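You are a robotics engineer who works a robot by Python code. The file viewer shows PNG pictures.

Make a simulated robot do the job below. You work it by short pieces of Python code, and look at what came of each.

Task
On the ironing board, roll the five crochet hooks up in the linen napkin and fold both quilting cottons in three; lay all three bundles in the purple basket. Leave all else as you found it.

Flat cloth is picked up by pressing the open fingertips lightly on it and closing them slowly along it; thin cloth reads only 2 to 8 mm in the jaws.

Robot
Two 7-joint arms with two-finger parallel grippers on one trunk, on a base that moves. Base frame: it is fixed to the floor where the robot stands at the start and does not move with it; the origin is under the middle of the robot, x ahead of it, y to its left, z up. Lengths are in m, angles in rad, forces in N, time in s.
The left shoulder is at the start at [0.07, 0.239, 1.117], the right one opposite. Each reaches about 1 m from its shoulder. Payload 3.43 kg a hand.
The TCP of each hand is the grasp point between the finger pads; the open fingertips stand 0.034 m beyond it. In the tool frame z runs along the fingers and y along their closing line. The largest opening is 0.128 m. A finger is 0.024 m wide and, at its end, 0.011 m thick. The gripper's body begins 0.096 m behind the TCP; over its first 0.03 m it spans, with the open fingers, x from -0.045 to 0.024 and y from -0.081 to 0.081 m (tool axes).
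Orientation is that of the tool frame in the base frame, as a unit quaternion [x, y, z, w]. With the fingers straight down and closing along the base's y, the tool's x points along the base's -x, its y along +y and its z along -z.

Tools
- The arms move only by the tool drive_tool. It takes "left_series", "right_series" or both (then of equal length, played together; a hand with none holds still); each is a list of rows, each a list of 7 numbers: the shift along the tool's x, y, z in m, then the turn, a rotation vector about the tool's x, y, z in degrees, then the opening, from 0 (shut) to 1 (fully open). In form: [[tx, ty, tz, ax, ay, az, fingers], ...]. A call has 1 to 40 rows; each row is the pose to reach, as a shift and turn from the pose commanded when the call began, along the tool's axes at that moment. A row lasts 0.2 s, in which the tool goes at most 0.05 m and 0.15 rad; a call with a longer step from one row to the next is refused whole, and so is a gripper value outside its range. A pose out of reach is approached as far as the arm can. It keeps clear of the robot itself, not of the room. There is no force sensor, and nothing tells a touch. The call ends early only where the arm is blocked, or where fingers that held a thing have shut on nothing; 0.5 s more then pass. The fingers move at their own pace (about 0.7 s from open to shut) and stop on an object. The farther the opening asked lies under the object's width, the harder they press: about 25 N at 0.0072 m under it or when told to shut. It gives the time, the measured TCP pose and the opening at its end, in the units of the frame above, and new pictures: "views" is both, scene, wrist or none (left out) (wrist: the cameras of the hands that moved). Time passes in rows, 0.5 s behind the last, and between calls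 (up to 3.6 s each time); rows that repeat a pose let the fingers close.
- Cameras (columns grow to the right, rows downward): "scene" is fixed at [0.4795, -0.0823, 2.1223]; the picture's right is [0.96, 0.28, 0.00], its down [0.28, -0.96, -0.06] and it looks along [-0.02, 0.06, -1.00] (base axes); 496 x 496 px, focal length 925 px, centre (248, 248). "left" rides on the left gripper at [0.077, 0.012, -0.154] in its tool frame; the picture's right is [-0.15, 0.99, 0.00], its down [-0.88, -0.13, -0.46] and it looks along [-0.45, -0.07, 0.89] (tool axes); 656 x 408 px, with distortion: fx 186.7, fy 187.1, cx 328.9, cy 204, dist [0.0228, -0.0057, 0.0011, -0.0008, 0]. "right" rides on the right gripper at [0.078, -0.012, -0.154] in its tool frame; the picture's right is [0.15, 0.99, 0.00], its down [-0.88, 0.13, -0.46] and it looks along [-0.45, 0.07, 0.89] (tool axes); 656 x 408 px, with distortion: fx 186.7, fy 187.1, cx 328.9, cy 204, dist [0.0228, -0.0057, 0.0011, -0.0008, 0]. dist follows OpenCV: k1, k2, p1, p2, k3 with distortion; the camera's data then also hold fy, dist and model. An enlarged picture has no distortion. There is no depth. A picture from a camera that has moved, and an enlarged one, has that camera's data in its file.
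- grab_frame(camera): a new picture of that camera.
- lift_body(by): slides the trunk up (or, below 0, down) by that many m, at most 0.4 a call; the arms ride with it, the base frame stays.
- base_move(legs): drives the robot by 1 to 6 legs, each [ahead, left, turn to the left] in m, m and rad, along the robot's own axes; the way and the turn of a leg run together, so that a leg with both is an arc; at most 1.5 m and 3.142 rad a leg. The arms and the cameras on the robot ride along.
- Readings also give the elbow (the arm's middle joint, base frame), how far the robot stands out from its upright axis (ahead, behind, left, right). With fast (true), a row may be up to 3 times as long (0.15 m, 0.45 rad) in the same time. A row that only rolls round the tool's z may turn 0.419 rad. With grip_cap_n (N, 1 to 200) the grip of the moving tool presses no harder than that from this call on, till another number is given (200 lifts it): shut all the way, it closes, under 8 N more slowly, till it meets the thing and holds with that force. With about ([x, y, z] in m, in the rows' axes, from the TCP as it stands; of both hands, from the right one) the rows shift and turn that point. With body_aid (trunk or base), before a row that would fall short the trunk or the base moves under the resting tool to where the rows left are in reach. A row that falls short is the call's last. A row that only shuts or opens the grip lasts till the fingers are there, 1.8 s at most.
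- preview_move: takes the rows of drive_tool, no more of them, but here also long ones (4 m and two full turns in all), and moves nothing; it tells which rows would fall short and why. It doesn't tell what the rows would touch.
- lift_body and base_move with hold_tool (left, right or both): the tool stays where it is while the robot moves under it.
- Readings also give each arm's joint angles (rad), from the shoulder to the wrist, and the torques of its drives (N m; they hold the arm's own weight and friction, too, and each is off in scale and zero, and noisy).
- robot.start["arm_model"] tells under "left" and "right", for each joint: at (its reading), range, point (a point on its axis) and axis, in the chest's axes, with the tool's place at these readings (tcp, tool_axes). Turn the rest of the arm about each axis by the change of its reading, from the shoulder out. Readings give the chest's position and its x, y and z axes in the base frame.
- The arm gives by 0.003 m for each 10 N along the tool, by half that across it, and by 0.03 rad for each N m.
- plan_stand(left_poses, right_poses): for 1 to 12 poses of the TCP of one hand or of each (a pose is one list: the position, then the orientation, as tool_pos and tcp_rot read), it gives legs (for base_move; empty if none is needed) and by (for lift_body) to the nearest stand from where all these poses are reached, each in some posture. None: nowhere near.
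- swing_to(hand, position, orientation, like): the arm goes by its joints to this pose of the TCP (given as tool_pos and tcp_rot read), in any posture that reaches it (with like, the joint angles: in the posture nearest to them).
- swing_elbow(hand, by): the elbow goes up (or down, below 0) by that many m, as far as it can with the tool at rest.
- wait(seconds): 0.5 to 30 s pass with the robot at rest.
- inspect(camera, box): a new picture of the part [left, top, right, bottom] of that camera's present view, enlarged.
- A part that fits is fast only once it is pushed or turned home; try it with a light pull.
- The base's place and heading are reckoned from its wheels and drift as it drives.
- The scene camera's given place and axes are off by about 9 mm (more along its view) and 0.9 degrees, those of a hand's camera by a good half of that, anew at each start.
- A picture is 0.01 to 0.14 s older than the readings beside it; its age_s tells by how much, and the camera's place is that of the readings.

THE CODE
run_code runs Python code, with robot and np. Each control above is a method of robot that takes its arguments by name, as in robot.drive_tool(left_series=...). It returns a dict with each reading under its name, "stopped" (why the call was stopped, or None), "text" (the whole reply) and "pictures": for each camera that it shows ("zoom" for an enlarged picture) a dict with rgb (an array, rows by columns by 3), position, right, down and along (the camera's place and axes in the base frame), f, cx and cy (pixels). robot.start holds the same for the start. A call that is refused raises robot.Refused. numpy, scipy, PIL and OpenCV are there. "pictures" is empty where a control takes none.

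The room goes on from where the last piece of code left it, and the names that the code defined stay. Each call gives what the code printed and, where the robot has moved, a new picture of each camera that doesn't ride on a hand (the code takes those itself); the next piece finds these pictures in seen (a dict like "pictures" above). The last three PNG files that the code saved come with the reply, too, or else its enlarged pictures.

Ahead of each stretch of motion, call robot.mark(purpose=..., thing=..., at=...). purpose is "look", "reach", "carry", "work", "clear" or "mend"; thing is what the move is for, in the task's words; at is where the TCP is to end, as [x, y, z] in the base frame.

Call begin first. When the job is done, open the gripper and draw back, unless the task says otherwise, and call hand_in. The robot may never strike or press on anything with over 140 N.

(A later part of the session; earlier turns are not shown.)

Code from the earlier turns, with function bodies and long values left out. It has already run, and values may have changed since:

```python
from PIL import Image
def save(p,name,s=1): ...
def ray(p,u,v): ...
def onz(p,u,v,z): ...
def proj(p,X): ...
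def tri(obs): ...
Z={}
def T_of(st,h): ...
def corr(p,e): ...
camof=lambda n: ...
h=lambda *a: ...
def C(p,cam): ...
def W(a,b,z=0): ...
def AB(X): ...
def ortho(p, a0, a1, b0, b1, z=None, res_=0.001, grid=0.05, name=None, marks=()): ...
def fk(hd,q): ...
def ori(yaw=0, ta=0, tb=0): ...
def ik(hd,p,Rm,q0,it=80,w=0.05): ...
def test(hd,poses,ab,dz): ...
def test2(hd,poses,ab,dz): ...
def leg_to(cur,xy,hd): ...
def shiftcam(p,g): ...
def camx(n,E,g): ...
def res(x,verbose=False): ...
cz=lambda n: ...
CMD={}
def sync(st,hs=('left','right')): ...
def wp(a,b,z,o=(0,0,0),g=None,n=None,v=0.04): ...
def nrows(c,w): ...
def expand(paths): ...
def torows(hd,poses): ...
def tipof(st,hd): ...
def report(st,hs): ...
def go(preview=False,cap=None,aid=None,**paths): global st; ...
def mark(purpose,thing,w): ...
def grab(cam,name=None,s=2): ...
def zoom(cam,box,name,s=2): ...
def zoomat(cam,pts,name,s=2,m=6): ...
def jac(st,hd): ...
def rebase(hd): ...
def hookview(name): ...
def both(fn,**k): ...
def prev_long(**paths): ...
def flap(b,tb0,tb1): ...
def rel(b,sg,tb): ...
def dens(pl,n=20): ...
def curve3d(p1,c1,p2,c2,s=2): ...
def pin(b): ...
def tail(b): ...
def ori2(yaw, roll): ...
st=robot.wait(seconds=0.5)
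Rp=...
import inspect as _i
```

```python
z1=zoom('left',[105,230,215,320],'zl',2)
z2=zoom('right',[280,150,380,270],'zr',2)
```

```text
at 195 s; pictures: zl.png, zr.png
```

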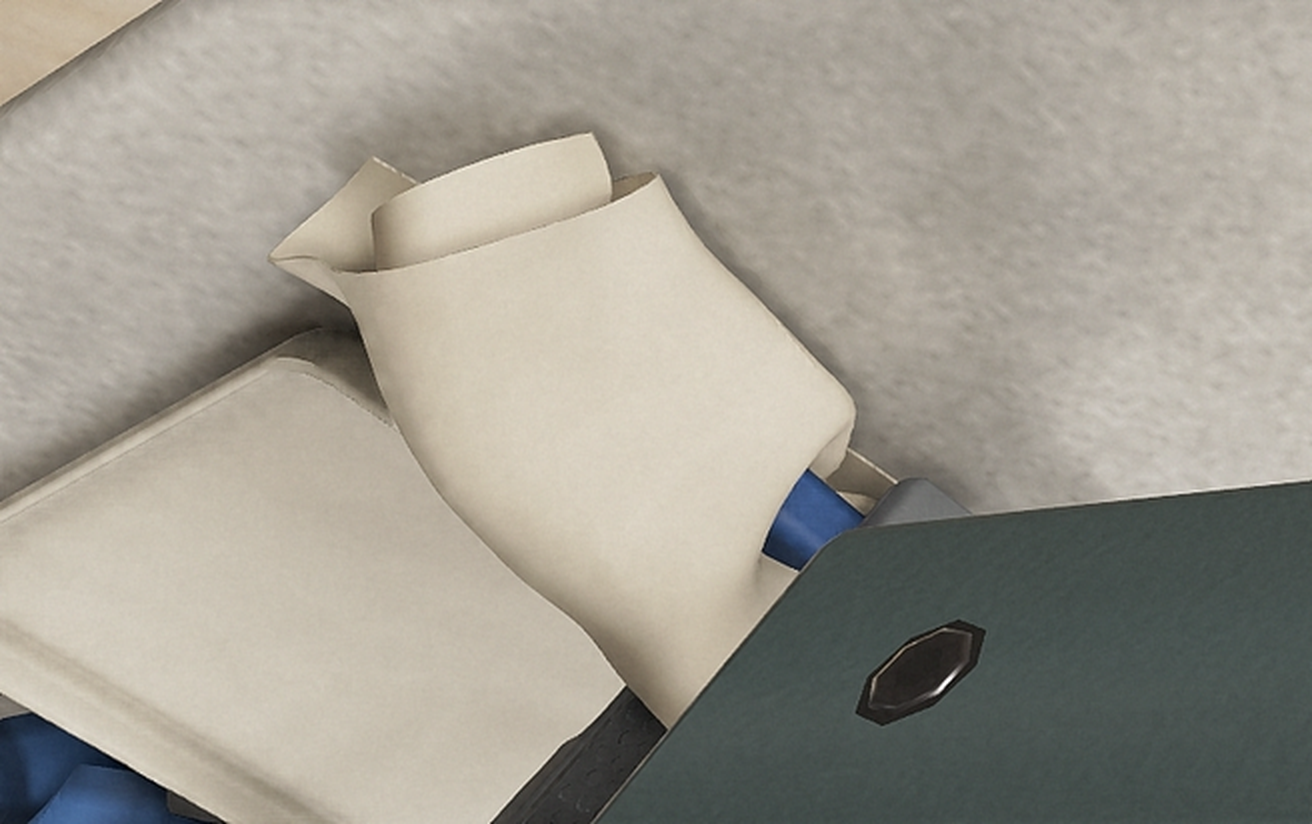

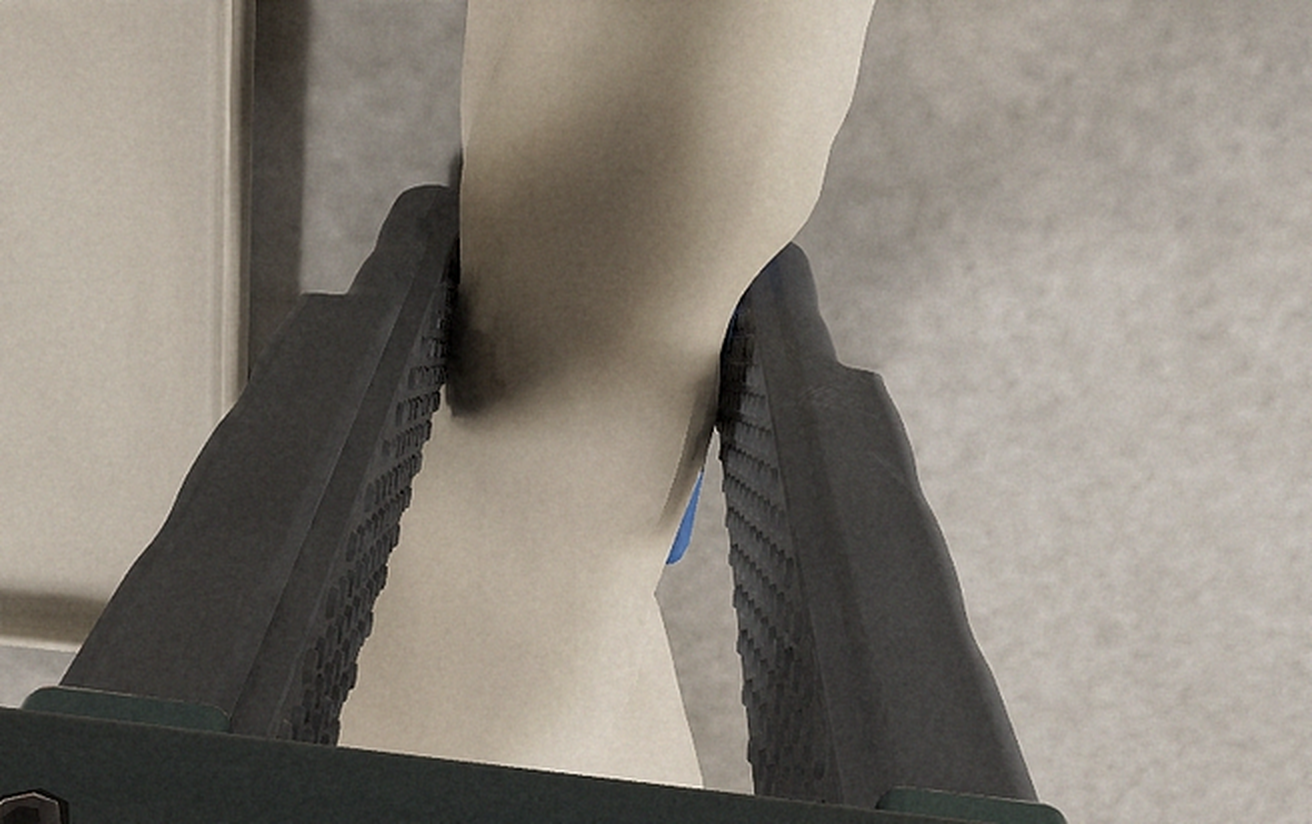

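```python
print(AB(CMD['right'][0]),CMD['right'][2])
w1=wp(0.55,0.181,0.887,ori2(0,2),g=0.038,n=1)
w2=wp(0.55,0.182,0.887,ori2(0,2),g=0.066,n=3)
w3=wp(0.55,0.184,0.96,(0,0,0),g=0.066,n=3)
w4=wp(0.53,0.25,0.99,(0,0,0),g=0.066,n=3)
mark('clear','napkin roll',w4)
go(right=[w1,w2,w3,w4])
pr=grab('right','r_now')
z1=zoom('left',[105,230,215,320],'zl',2)
z2=zoomat('right',[(0.42,0.12,0.88),(0.42,0.25,0.88),(0.72,0.12,0.88),(0.72,0.25,0.88)],'zr')
```

```text
[0.55   0.1798 0.9208] 0.0
right tip [0.5296 0.2493 0.9899] err [-0.3983 -0.6574 -0.1   ] mm rot [-0.1  0.  -0.1] gap 0.066 
   q [2.121, 0.187, -1.88, 1.745, -1.059, 1.314, -1.738] tau [25.19, 1.48, 10.52, -5.61, 0.27, 0.23, 0.1]
stopped None clock 198.4 chest z 1.1168
at 198 s; pictures: scene, r_now.png, zl.png, zr.png
```

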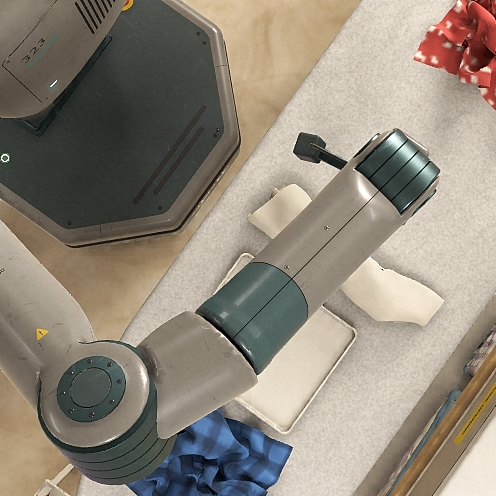

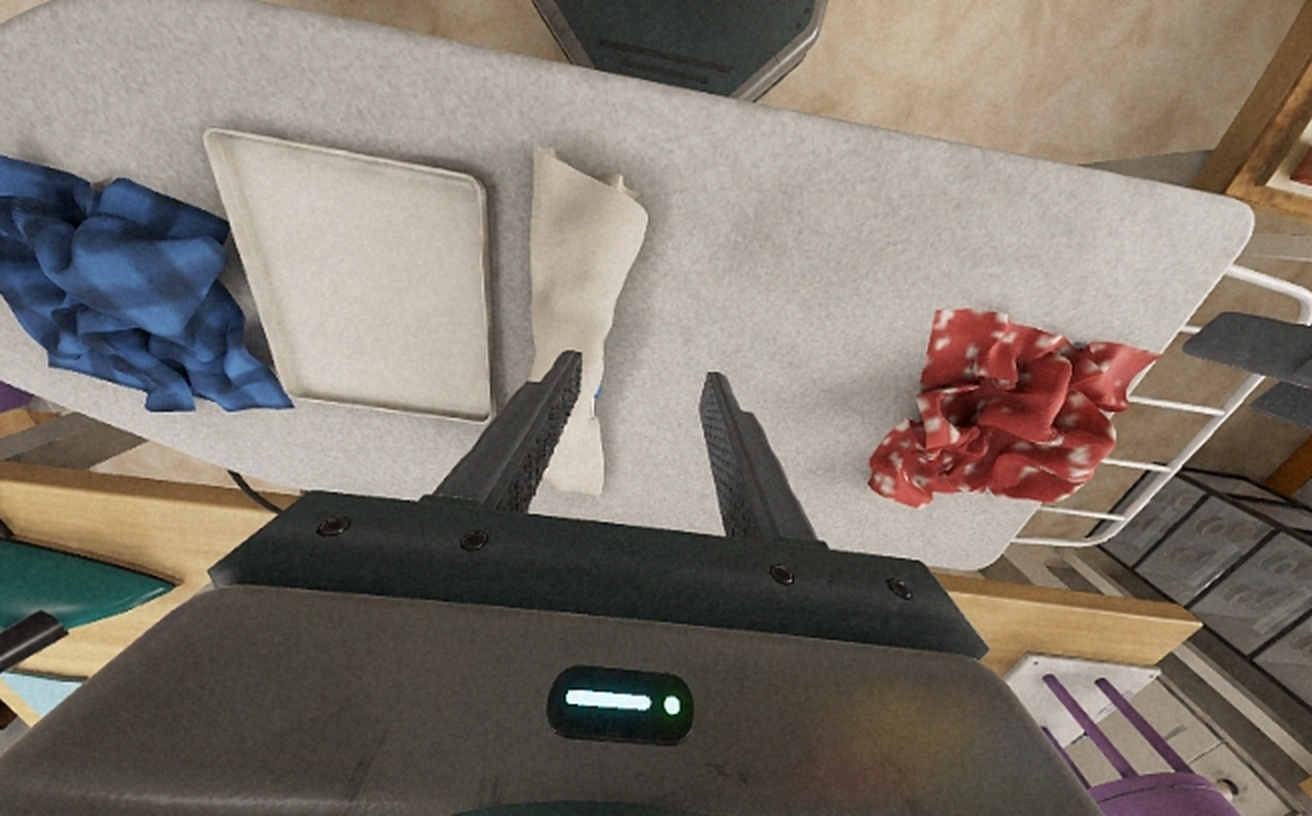

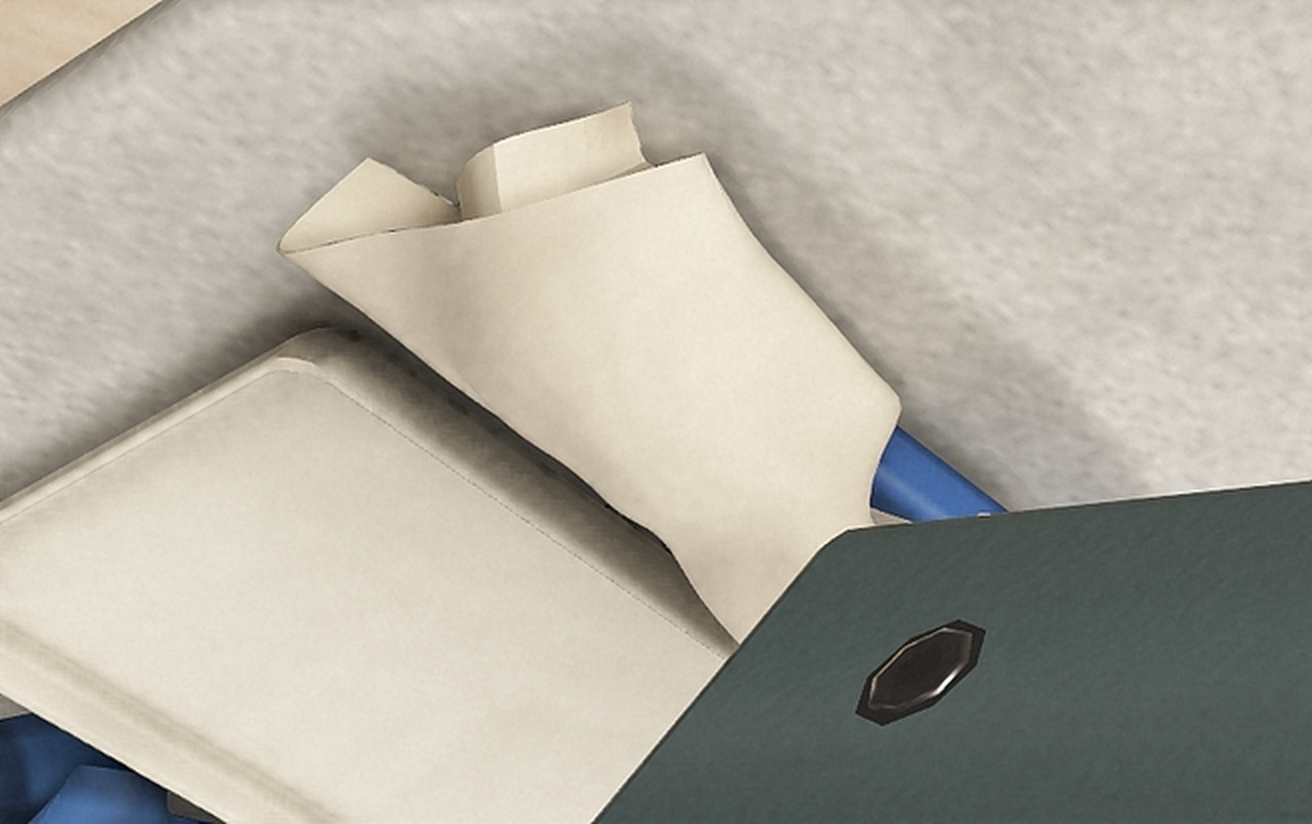

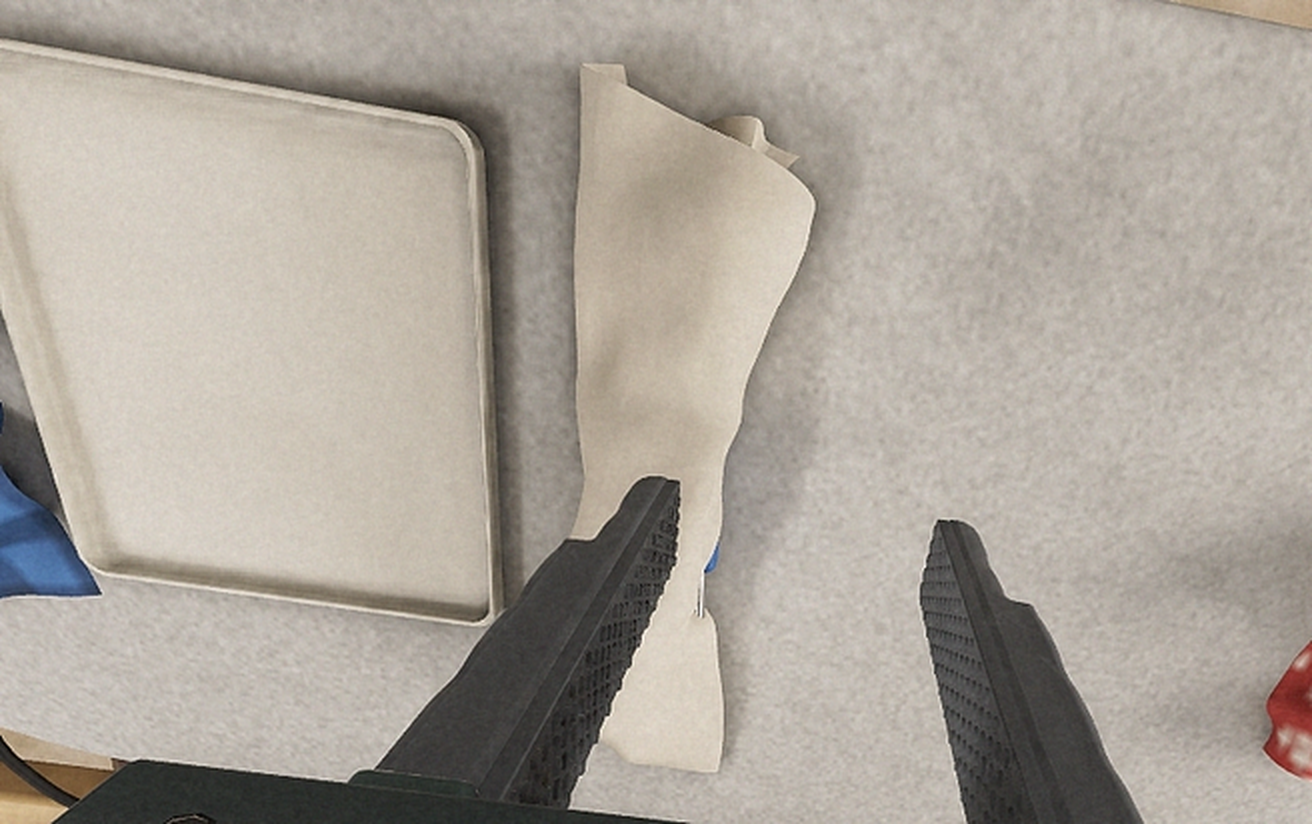

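```python
w=wp(0.56,0.41,0.965,(-90,0,-25),g=0.09)
mark('look','blue crochet hook at the napkin roll',w)
go(left=[w])
pl=grab('left','l_now')
z1=zoomat('left',[(0.42,0.13,0.91),(0.42,0.25,0.877),(0.72,0.13,0.91),(0.72,0.25,0.877)],'zl')
```

```text
left tip [0.5601 0.41   0.9647] err [ 0.0764  0.0784 -0.3145] mm rot [-0.1  0.1  0. ] gap 0.0905 
   q [1.637, 0.942, -1.396, 1.93, 1.918, -1.396, -0.562] tau [20.16, -1.33, 6.84, 0.75, 0.42, 0.5, 0.11]
stopped None clock 201.3 chest z 1.1174
at 201 s; pictures: scene, l_now.png, zl.png
```

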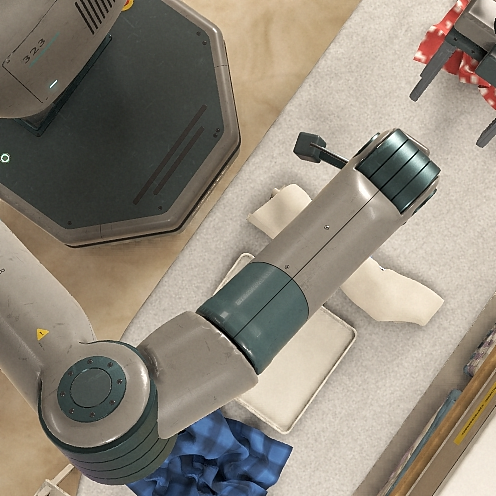

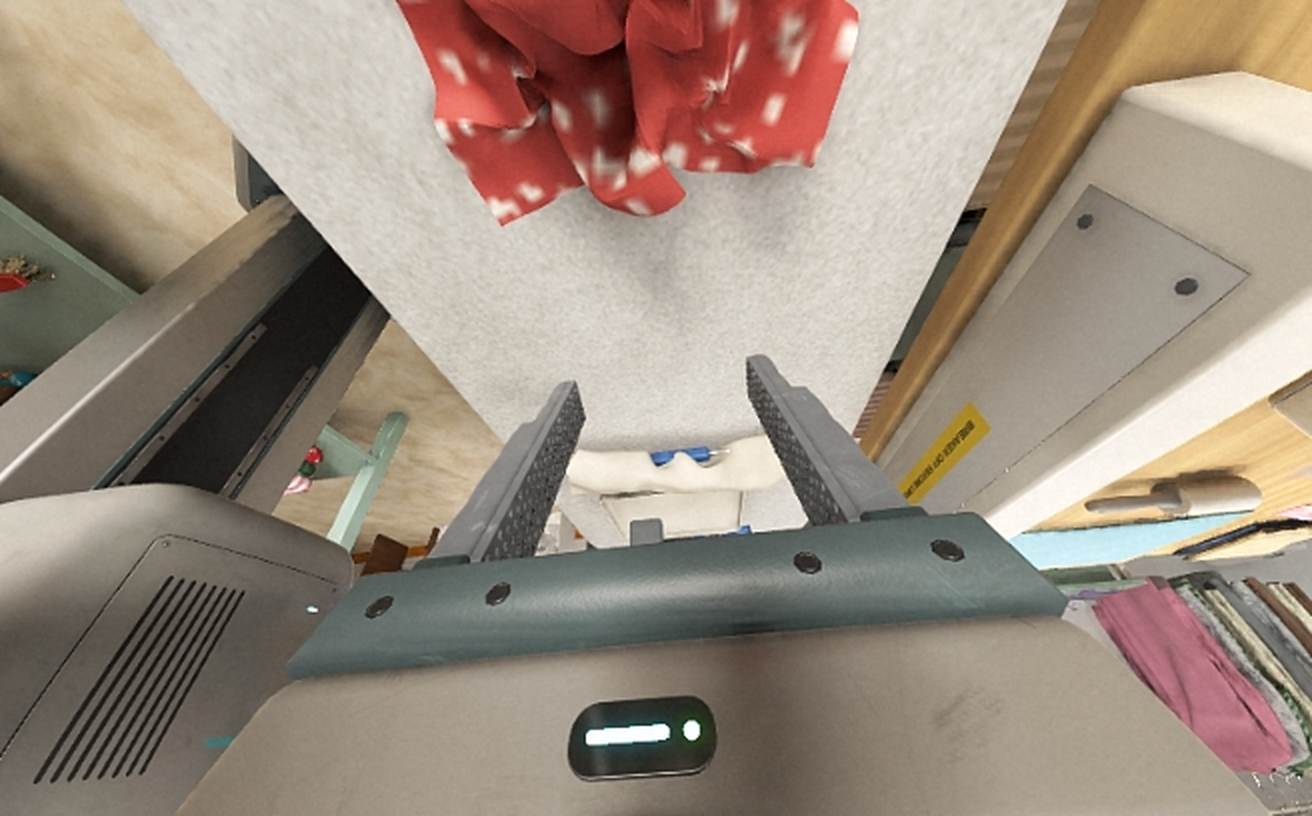

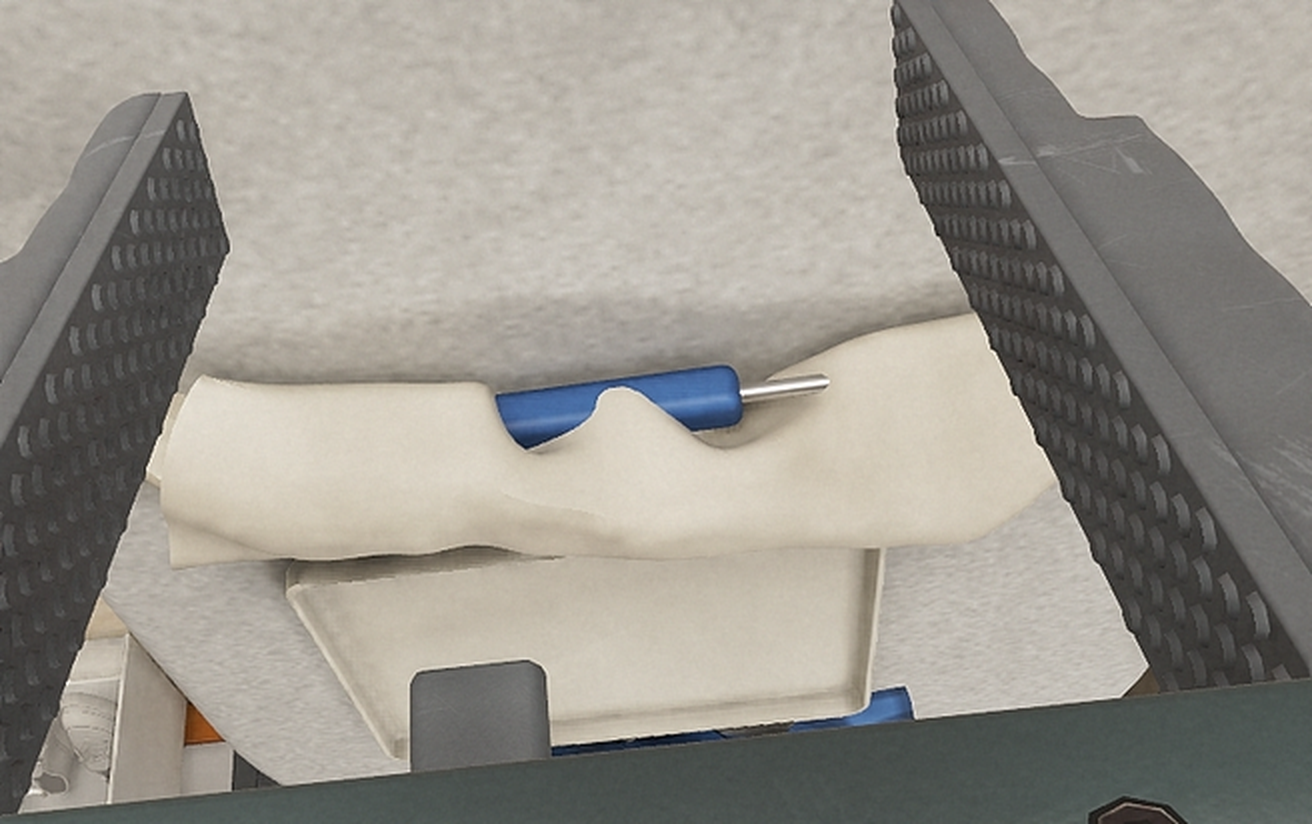

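```python
zs1=zoomat('scene',[(0.60,0.12,0.88),(0.60,0.24,0.88),(0.74,0.12,0.88),(0.74,0.24,0.88)],'zs1',m=2)
zs2=zoomat('scene',[(0.40,0.13,0.88),(0.40,0.24,0.88),(0.50,0.13,0.88),(0.50,0.24,0.88)],'zs2',m=2)
zr=zoomat('right',[(0.41,0.12,0.88),(0.41,0.24,0.88),(0.50,0.12,0.88),(0.50,0.24,0.88)],'zr',m=2)
```

```text
at 201 s; pictures: zs1.png, zs2.png, zr.png
```

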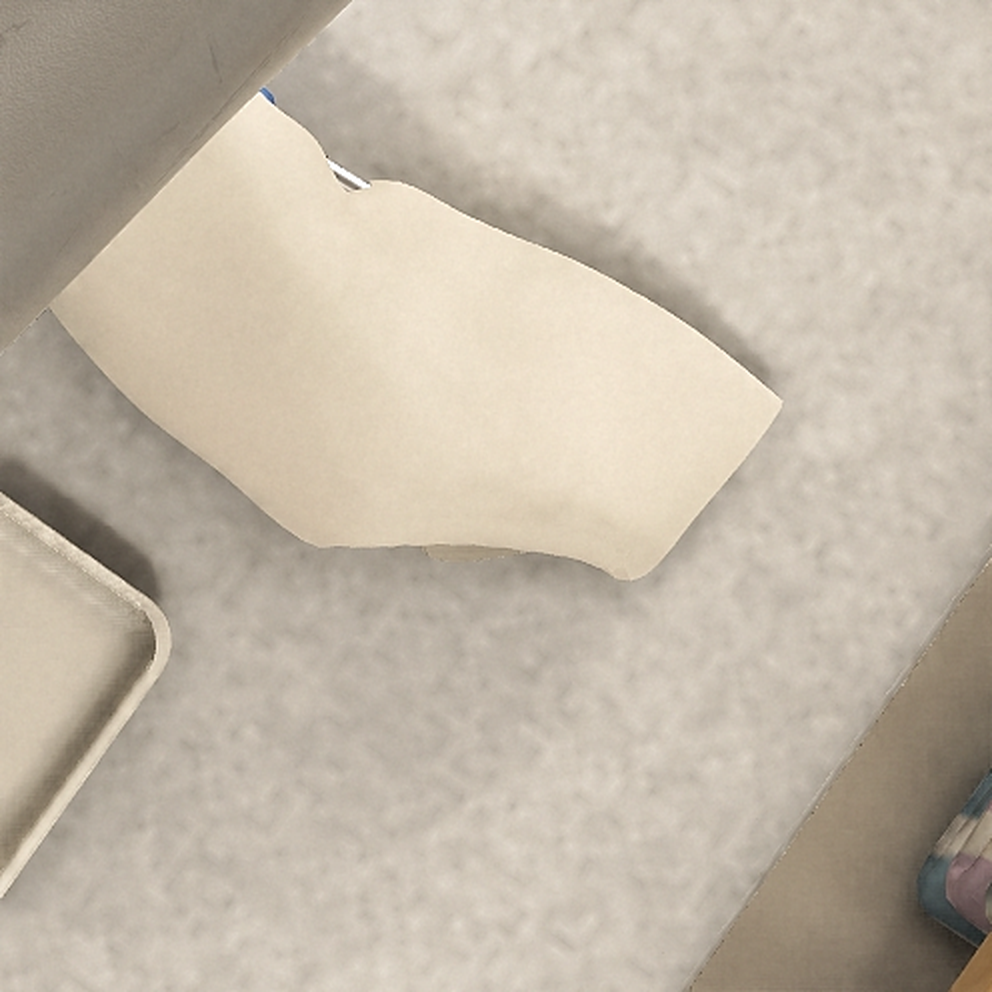

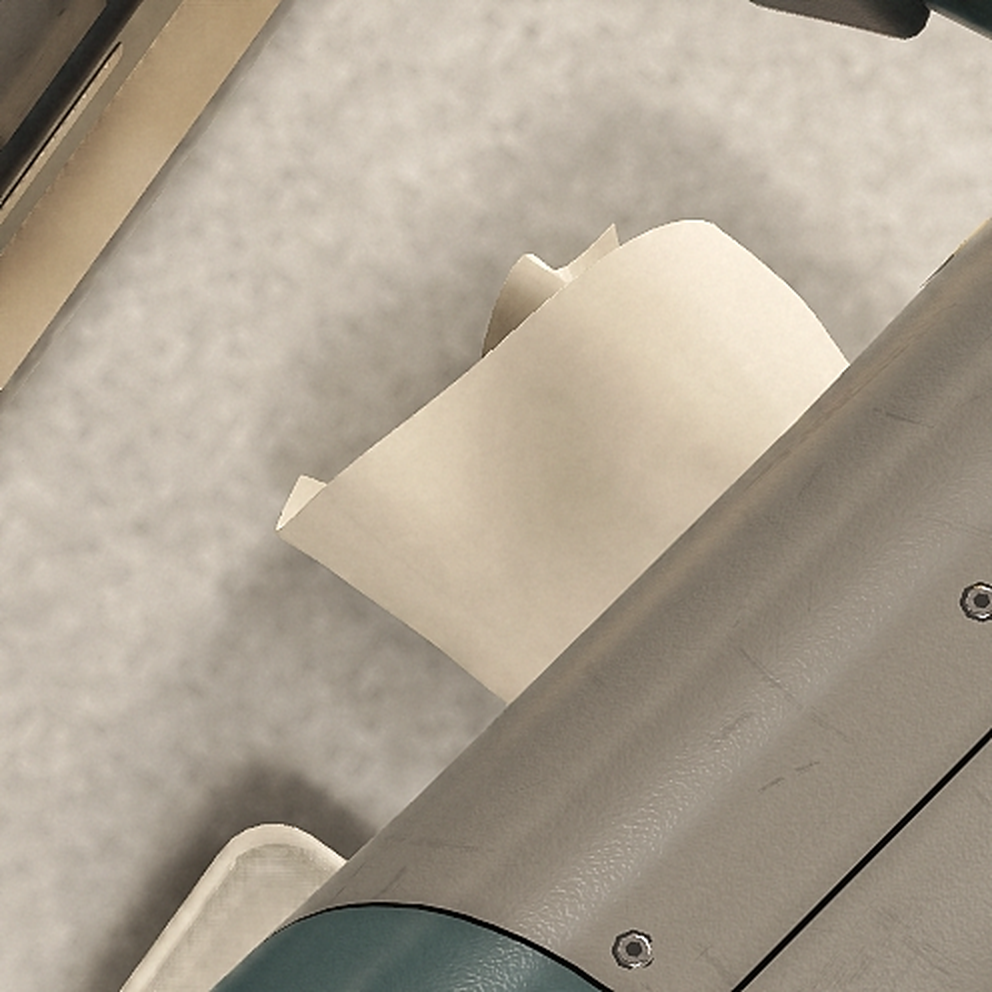

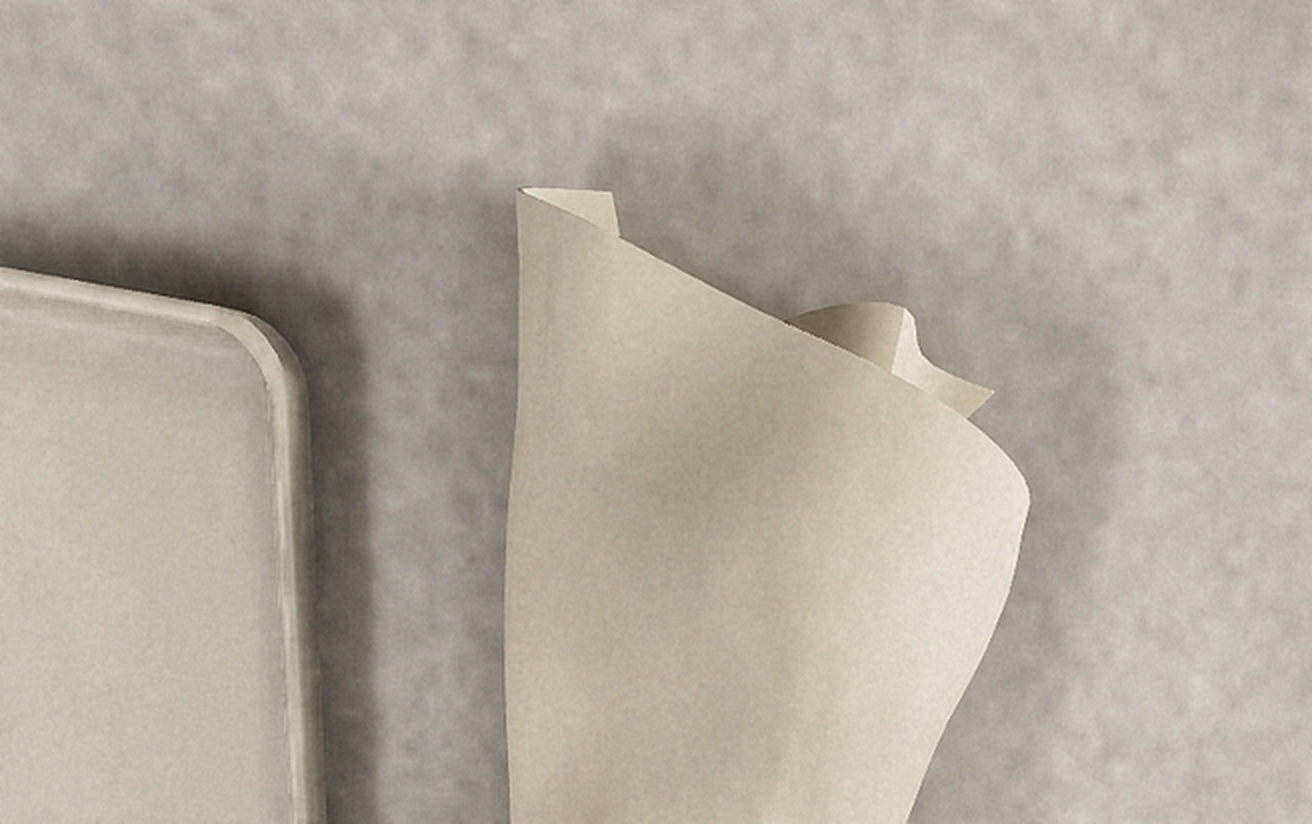

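```python
zl1=zoomat('left',[(0.41,0.13,0.92),(0.41,0.24,0.877),(0.54,0.13,0.92),(0.54,0.24,0.877)],'zl1',m=2)
zl2=zoomat('left',[(0.58,0.13,0.92),(0.58,0.24,0.877),(0.73,0.13,0.92),(0.73,0.24,0.877)],'zl2',m=2)
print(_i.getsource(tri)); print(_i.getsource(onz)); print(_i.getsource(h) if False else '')
for n,(s_,r_) in dict(tailc=((303,477),(612,193)),fold=((277,530),(517,188)),icrest=((530,254),(905,307)),icorner=((613,224),(994,391)),ofold=((705,222),(1030,497))).items():
    print(n,tri([(zs2,*h(*s_)),(zr,*h(*r_))]))
ps=grab('scene'); pr=grab('right')
im1=ortho(pr,0.39,0.75,0.08,0.30,z=0.895,res_=0.0005,grid=0.02)
im2=ortho(zs1,0.39,0.75,0.08,0.30,z=0.895,res_=0.0005,grid=0.02)
im=Image.new('RGB',(im1.width*2,im1.height)); im.paste(im1,(0,0)); im.paste(im2,(im1.width,0)); im.save('o.png')
```

```text
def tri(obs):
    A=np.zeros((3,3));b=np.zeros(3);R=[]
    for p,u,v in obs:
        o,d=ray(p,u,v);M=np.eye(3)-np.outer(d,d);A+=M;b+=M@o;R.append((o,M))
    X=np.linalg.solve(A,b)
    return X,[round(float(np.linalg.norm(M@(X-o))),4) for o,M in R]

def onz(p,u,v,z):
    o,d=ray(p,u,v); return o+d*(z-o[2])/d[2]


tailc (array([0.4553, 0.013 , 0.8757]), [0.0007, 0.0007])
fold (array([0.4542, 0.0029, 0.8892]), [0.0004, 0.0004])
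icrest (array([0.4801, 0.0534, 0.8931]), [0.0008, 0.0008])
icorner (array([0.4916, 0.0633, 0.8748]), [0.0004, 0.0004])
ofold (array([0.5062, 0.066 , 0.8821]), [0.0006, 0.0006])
at 201 s; pictures: zl1.png, zl2.png, o.png
```

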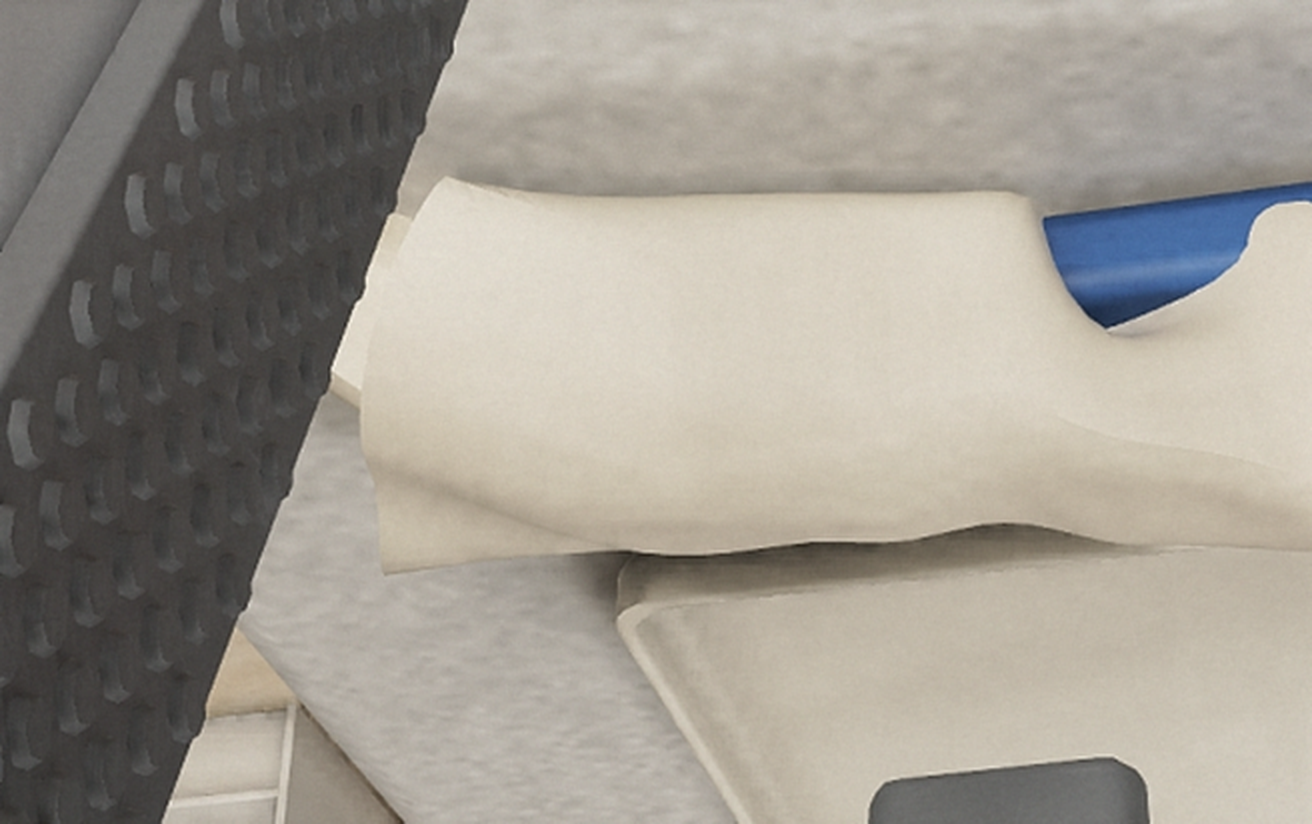

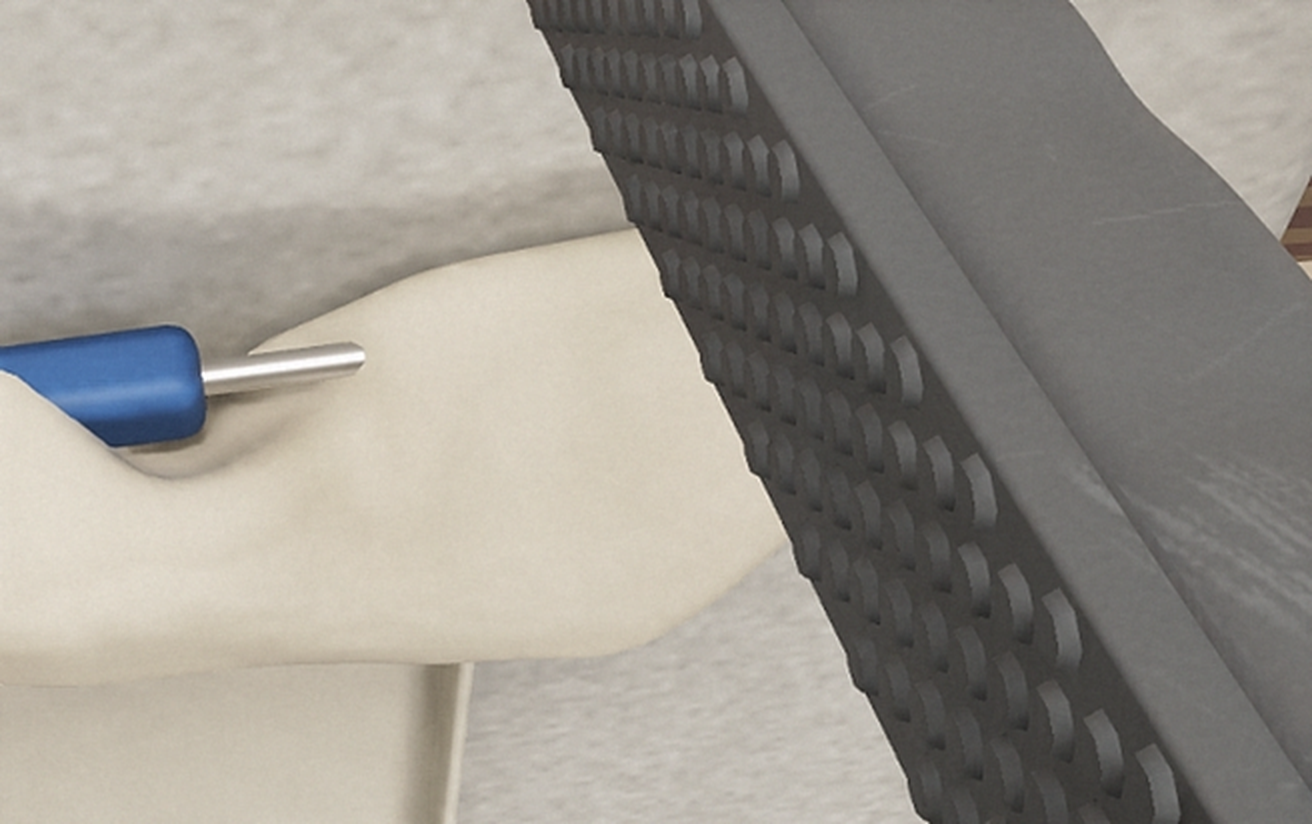

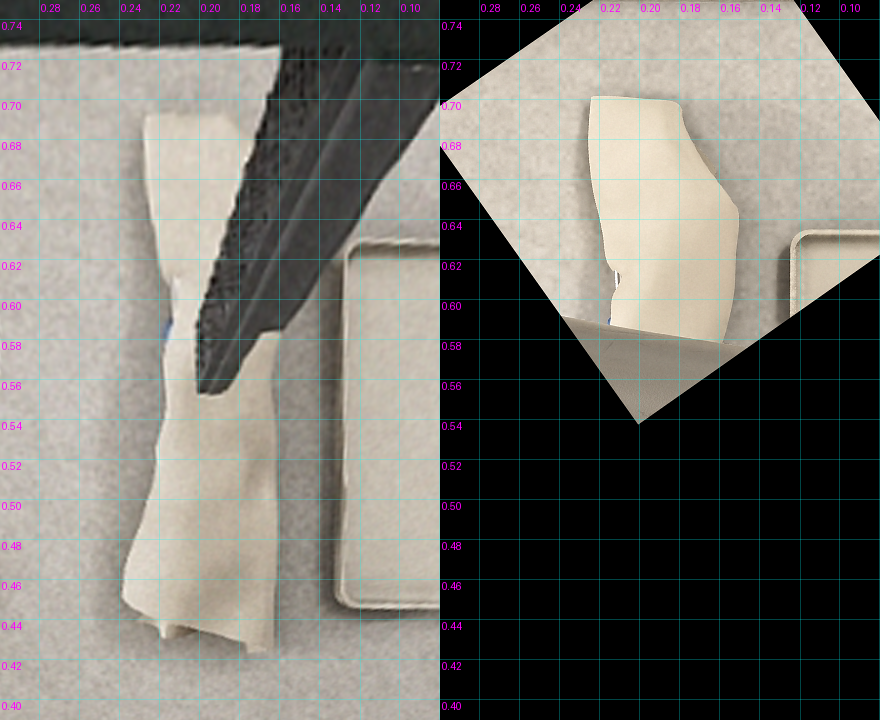

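```python
wr1=wp(0.47,0.19,0.96,(0,0,0),g=0.045)
wl1=wp(0.65,0.27,0.96,(-35,0,-10),g=0.055)
wr2=wp(0.445,0.167,0.925,(0,0,0),g=0.038)
wl2=wp(0.660,0.158,0.925,(0,0,0),g=0.036)
mark('mend','napkin roll (open the wrap to put the blue hook back inside)',wr2)
go(left=[wl1,wl2],right=[wr1,wr2])
zl=zoomat('left',[(0.60,0.11,0.88),(0.60,0.25,0.88),(0.72,0.11,0.88),(0.72,0.25,0.88)],'zl',m=2)
zr=zoomat('right',[(0.40,0.11,0.88),(0.40,0.25,0.88),(0.52,0.11,0.88),(0.52,0.25,0.88)],'zr',m=2)
pl=grab('left','l_now')
```

```text
left tip [0.6597 0.1578 0.9251] err [-0.3103 -0.2573  0.1   ] mm rot [ 0.1 -0.   0.1] gap 0.0355 
   q [1.794, 0.075, -1.716, 1.265, 1.819, -1.517, 1.173] tau [28.37, 0.49, 6.06, 0.25, 0.18, 0.04, 0.15]
right tip [0.4454 0.1672 0.925 ] err [ 0.2485  0.1868 -0.    ] mm rot [-0.  -0.2 -0.1] gap 0.038 
   q [2.135, 0.358, -1.97, 2.178, -1.218, 1.145, -1.506] tau [22.64, -0.9, 9.97, -4.38, 0.22, 0.29, 0.09]
stopped None clock 205.4 chest z 1.1169
at 206 s; pictures: scene, zl.png, zr.png, l_now.png
```

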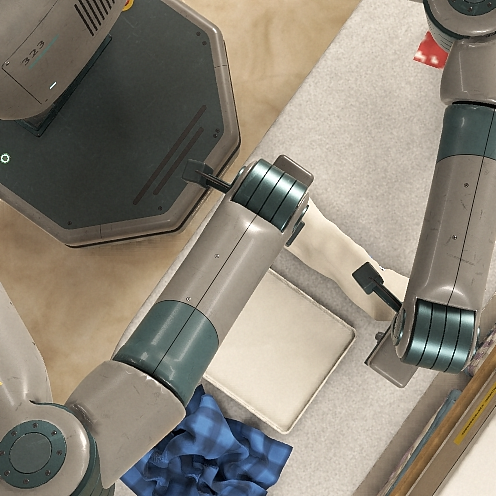

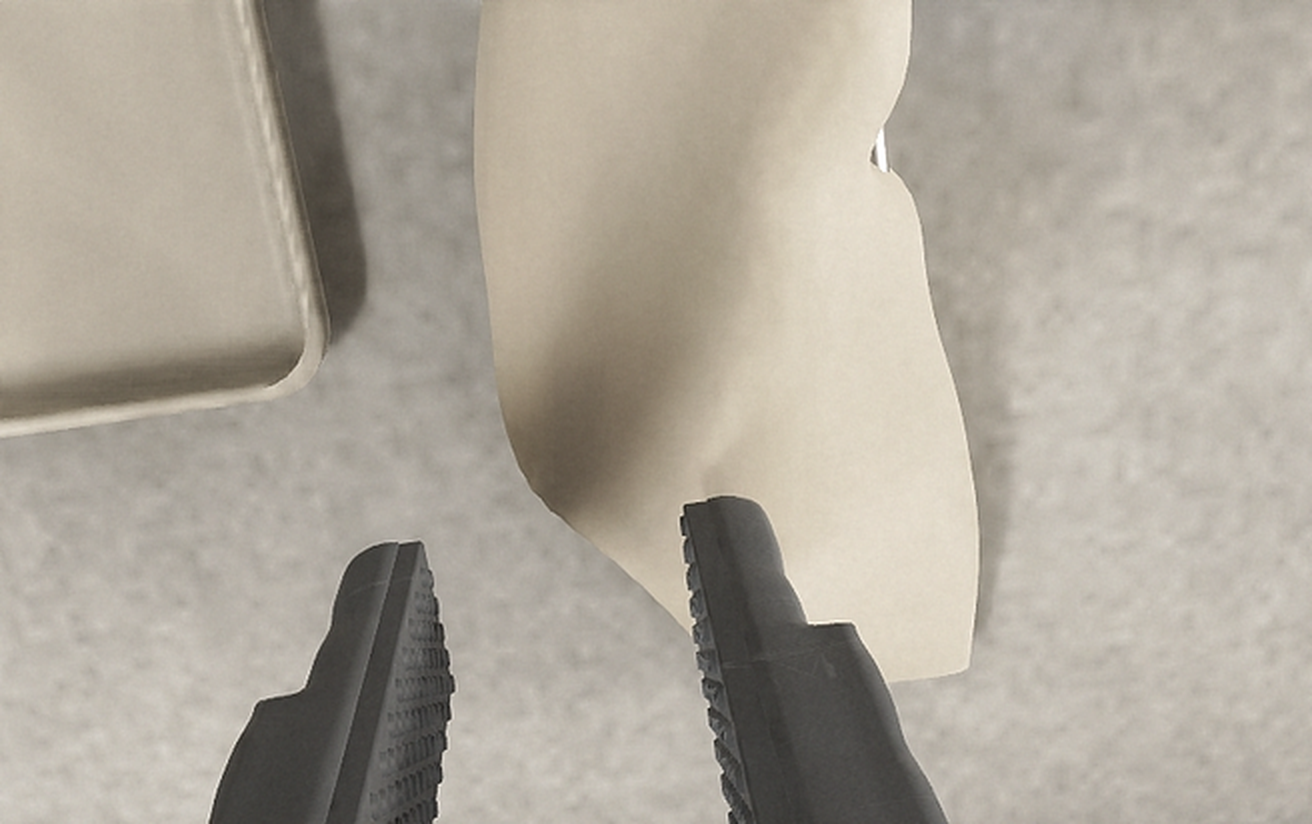

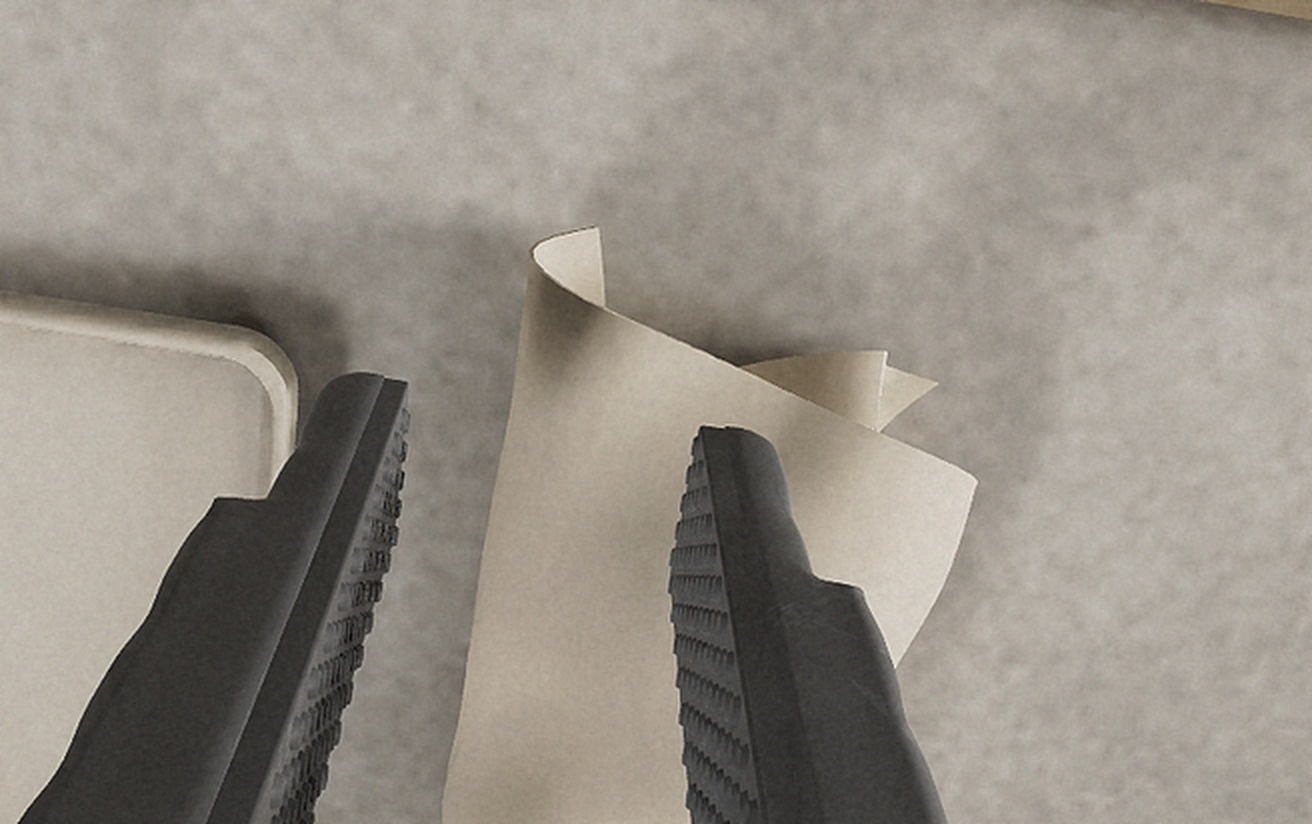

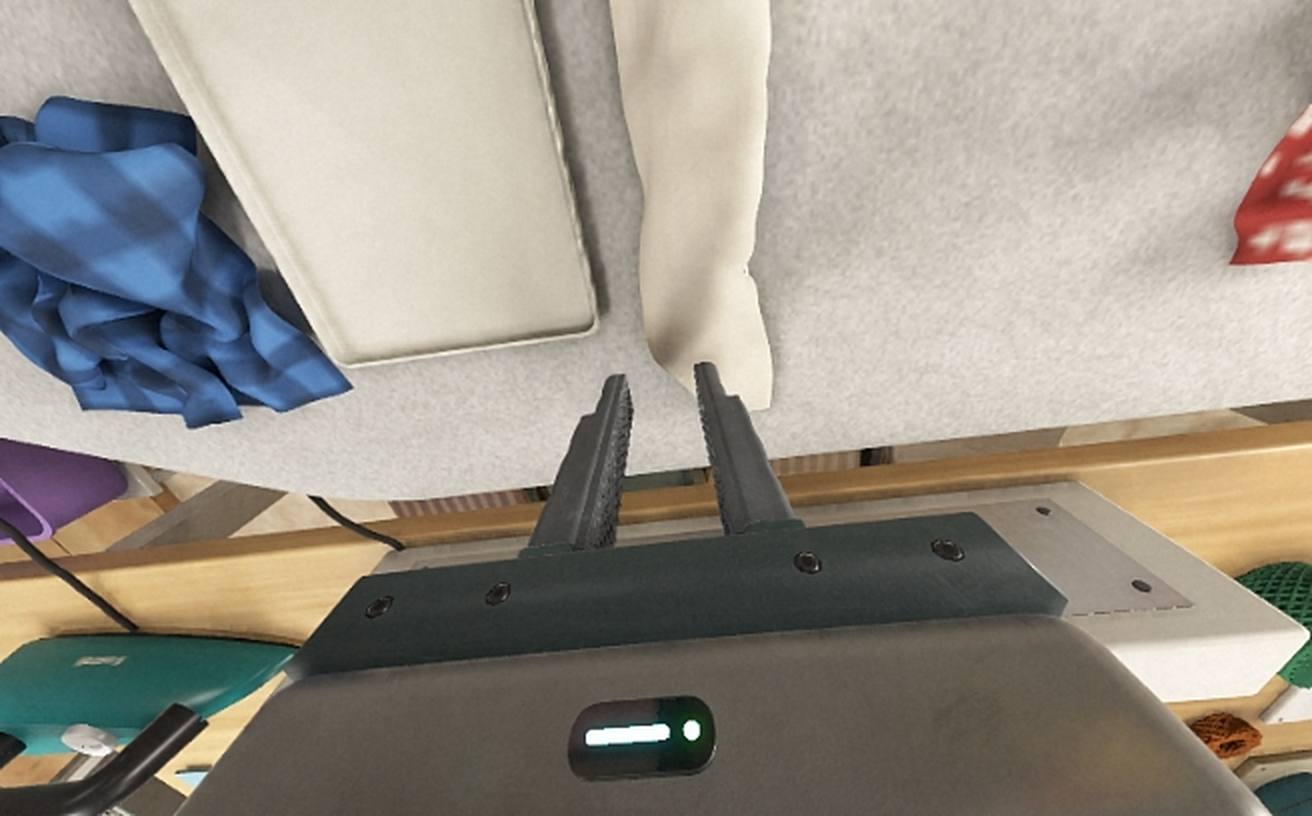

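```python
def T3(*obs):
    X,r=tri([(p,*h(u,v)) for p,u,v in obs]); return AB(X).round(4),r
print('far fold',T3((zs1,318,546),(zl,528,480)))
print('far +b corner',T3((zs1,783,402),(zl,968,666)))
print('notch',T3((zs1,370,186),(zl,885,170)))
print('tail c',T3((zs2,303,477),(zr,598,227)))
print('fold',T3((zs2,277,530),(zr,531,253)))
print('icrest',T3((zs2,530,254),(zr,884,351)))
print('icorner',T3((zs2,613,224),(zr,938,383)))
im1=ortho(zl,0.59,0.72,0.11,0.25,z=0.888,res_=0.00025,grid=0.01)
im2=ortho(zr,0.40,0.53,0.11,0.25,z=0.888,res_=0.00025,grid=0.01)
im=Image.new('RGB',(im1.width*2,im1.height)); im.paste(im1,(0,0)); im.paste(im2,(im1.width,0)); im.save('o.png')
```

```text
far fold (array([0.6447, 0.1526, 0.9131]), [0.0027, 0.0027])
far +b corner (array([0.704 , 0.2259, 0.8808]), [0.0, 0.0])
notch (array([0.6161, 0.2142, 0.8812]), [0.0002, 0.0002])
tail c (array([0.4227, 0.1711, 0.872 ]), [0.0, 0.0])
fold (array([0.4248, 0.1611, 0.8858]), [0.0, 0.0])
icrest (array([0.4319, 0.2182, 0.8857]), [0.0, 0.0])
icorner (array([0.439 , 0.2308, 0.8753]), [0.0002, 0.0002])
at 206 s; pictures: o.png
```

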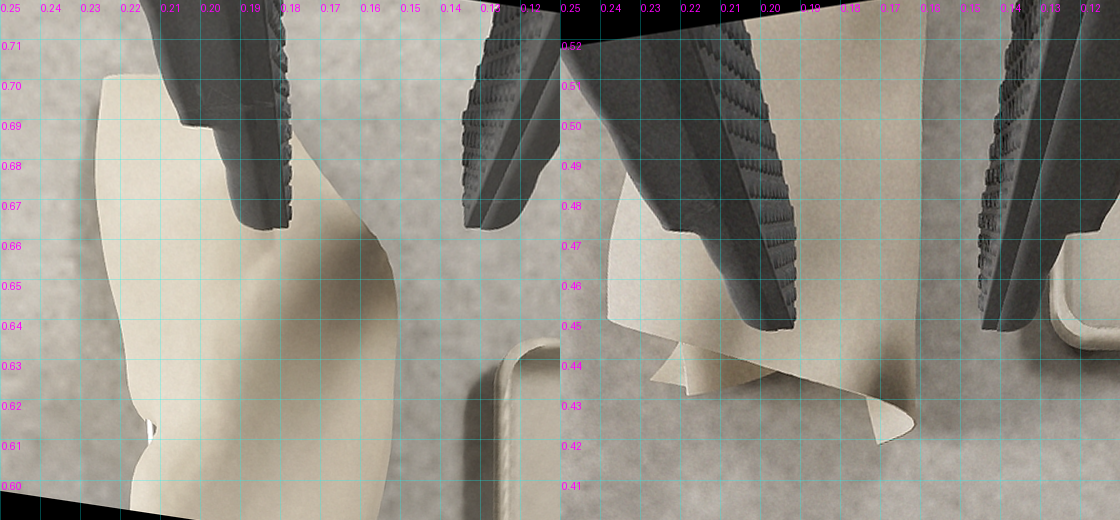

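```python
R_=[wp(0.448,0.166,0.8815,g=0.036,n=2),wp(0.448,0.178,0.8815,g=0.0,n=5),wp(0.448,0.178,0.8815,g=0.0,n=1),wp(0.445,0.168,0.925,g=0,n=3)]
L_=[wp(0.653,0.157,0.884,g=0.034,n=2),wp(0.653,0.168,0.884,g=0.0,n=5),wp(0.653,0.168,0.884,g=0.0,n=1),wp(0.657,0.160,0.925,g=0,n=3)]
mark('mend','napkin roll (lift its tail)',R_[-1])
go(left=L_,right=R_)
zl=zoomat('left',[(0.52,0.11,0.88),(0.52,0.25,0.88),(0.72,0.11,0.88),(0.72,0.25,0.88)],'zl',m=2)
zr=zoomat('right',[(0.40,0.11,0.88),(0.40,0.25,0.88),(0.56,0.11,0.88),(0.56,0.25,0.88)],'zr',m=2)
zs=zoomat('scene',[(0.45,0.12,0.88),(0.45,0.25,0.88),(0.68,0.12,0.88),(0.68,0.25,0.88)],'zs',m=2)
```

```text
left tip [0.6565 0.1598 0.9251] err [-0.5117 -0.2472  0.1   ] mm rot [ 0.1 -0.   0.1] gap 0.0017 
   q [1.796, 0.082, -1.717, 1.283, 1.817, -1.515, 1.182] tau [28.35, 0.61, 6.03, 0.03, 0.17, 0.11, 0.15]
right tip [0.4456 0.168  0.9246] err [ 0.6017 -0.0417 -0.4   ] mm rot [ 0.1 -0.   0. ] gap 0.002 
   q [2.122, 0.361, -1.96, 2.175, -1.22, 1.154, -1.508] tau [23.64, -0.05, 9.75, -4.32, 0.27, 0.3, 0.17]
stopped None clock 208.5 chest z 1.1169
at 214 s; pictures: scene, zl.png, zr.png, zs.png
```

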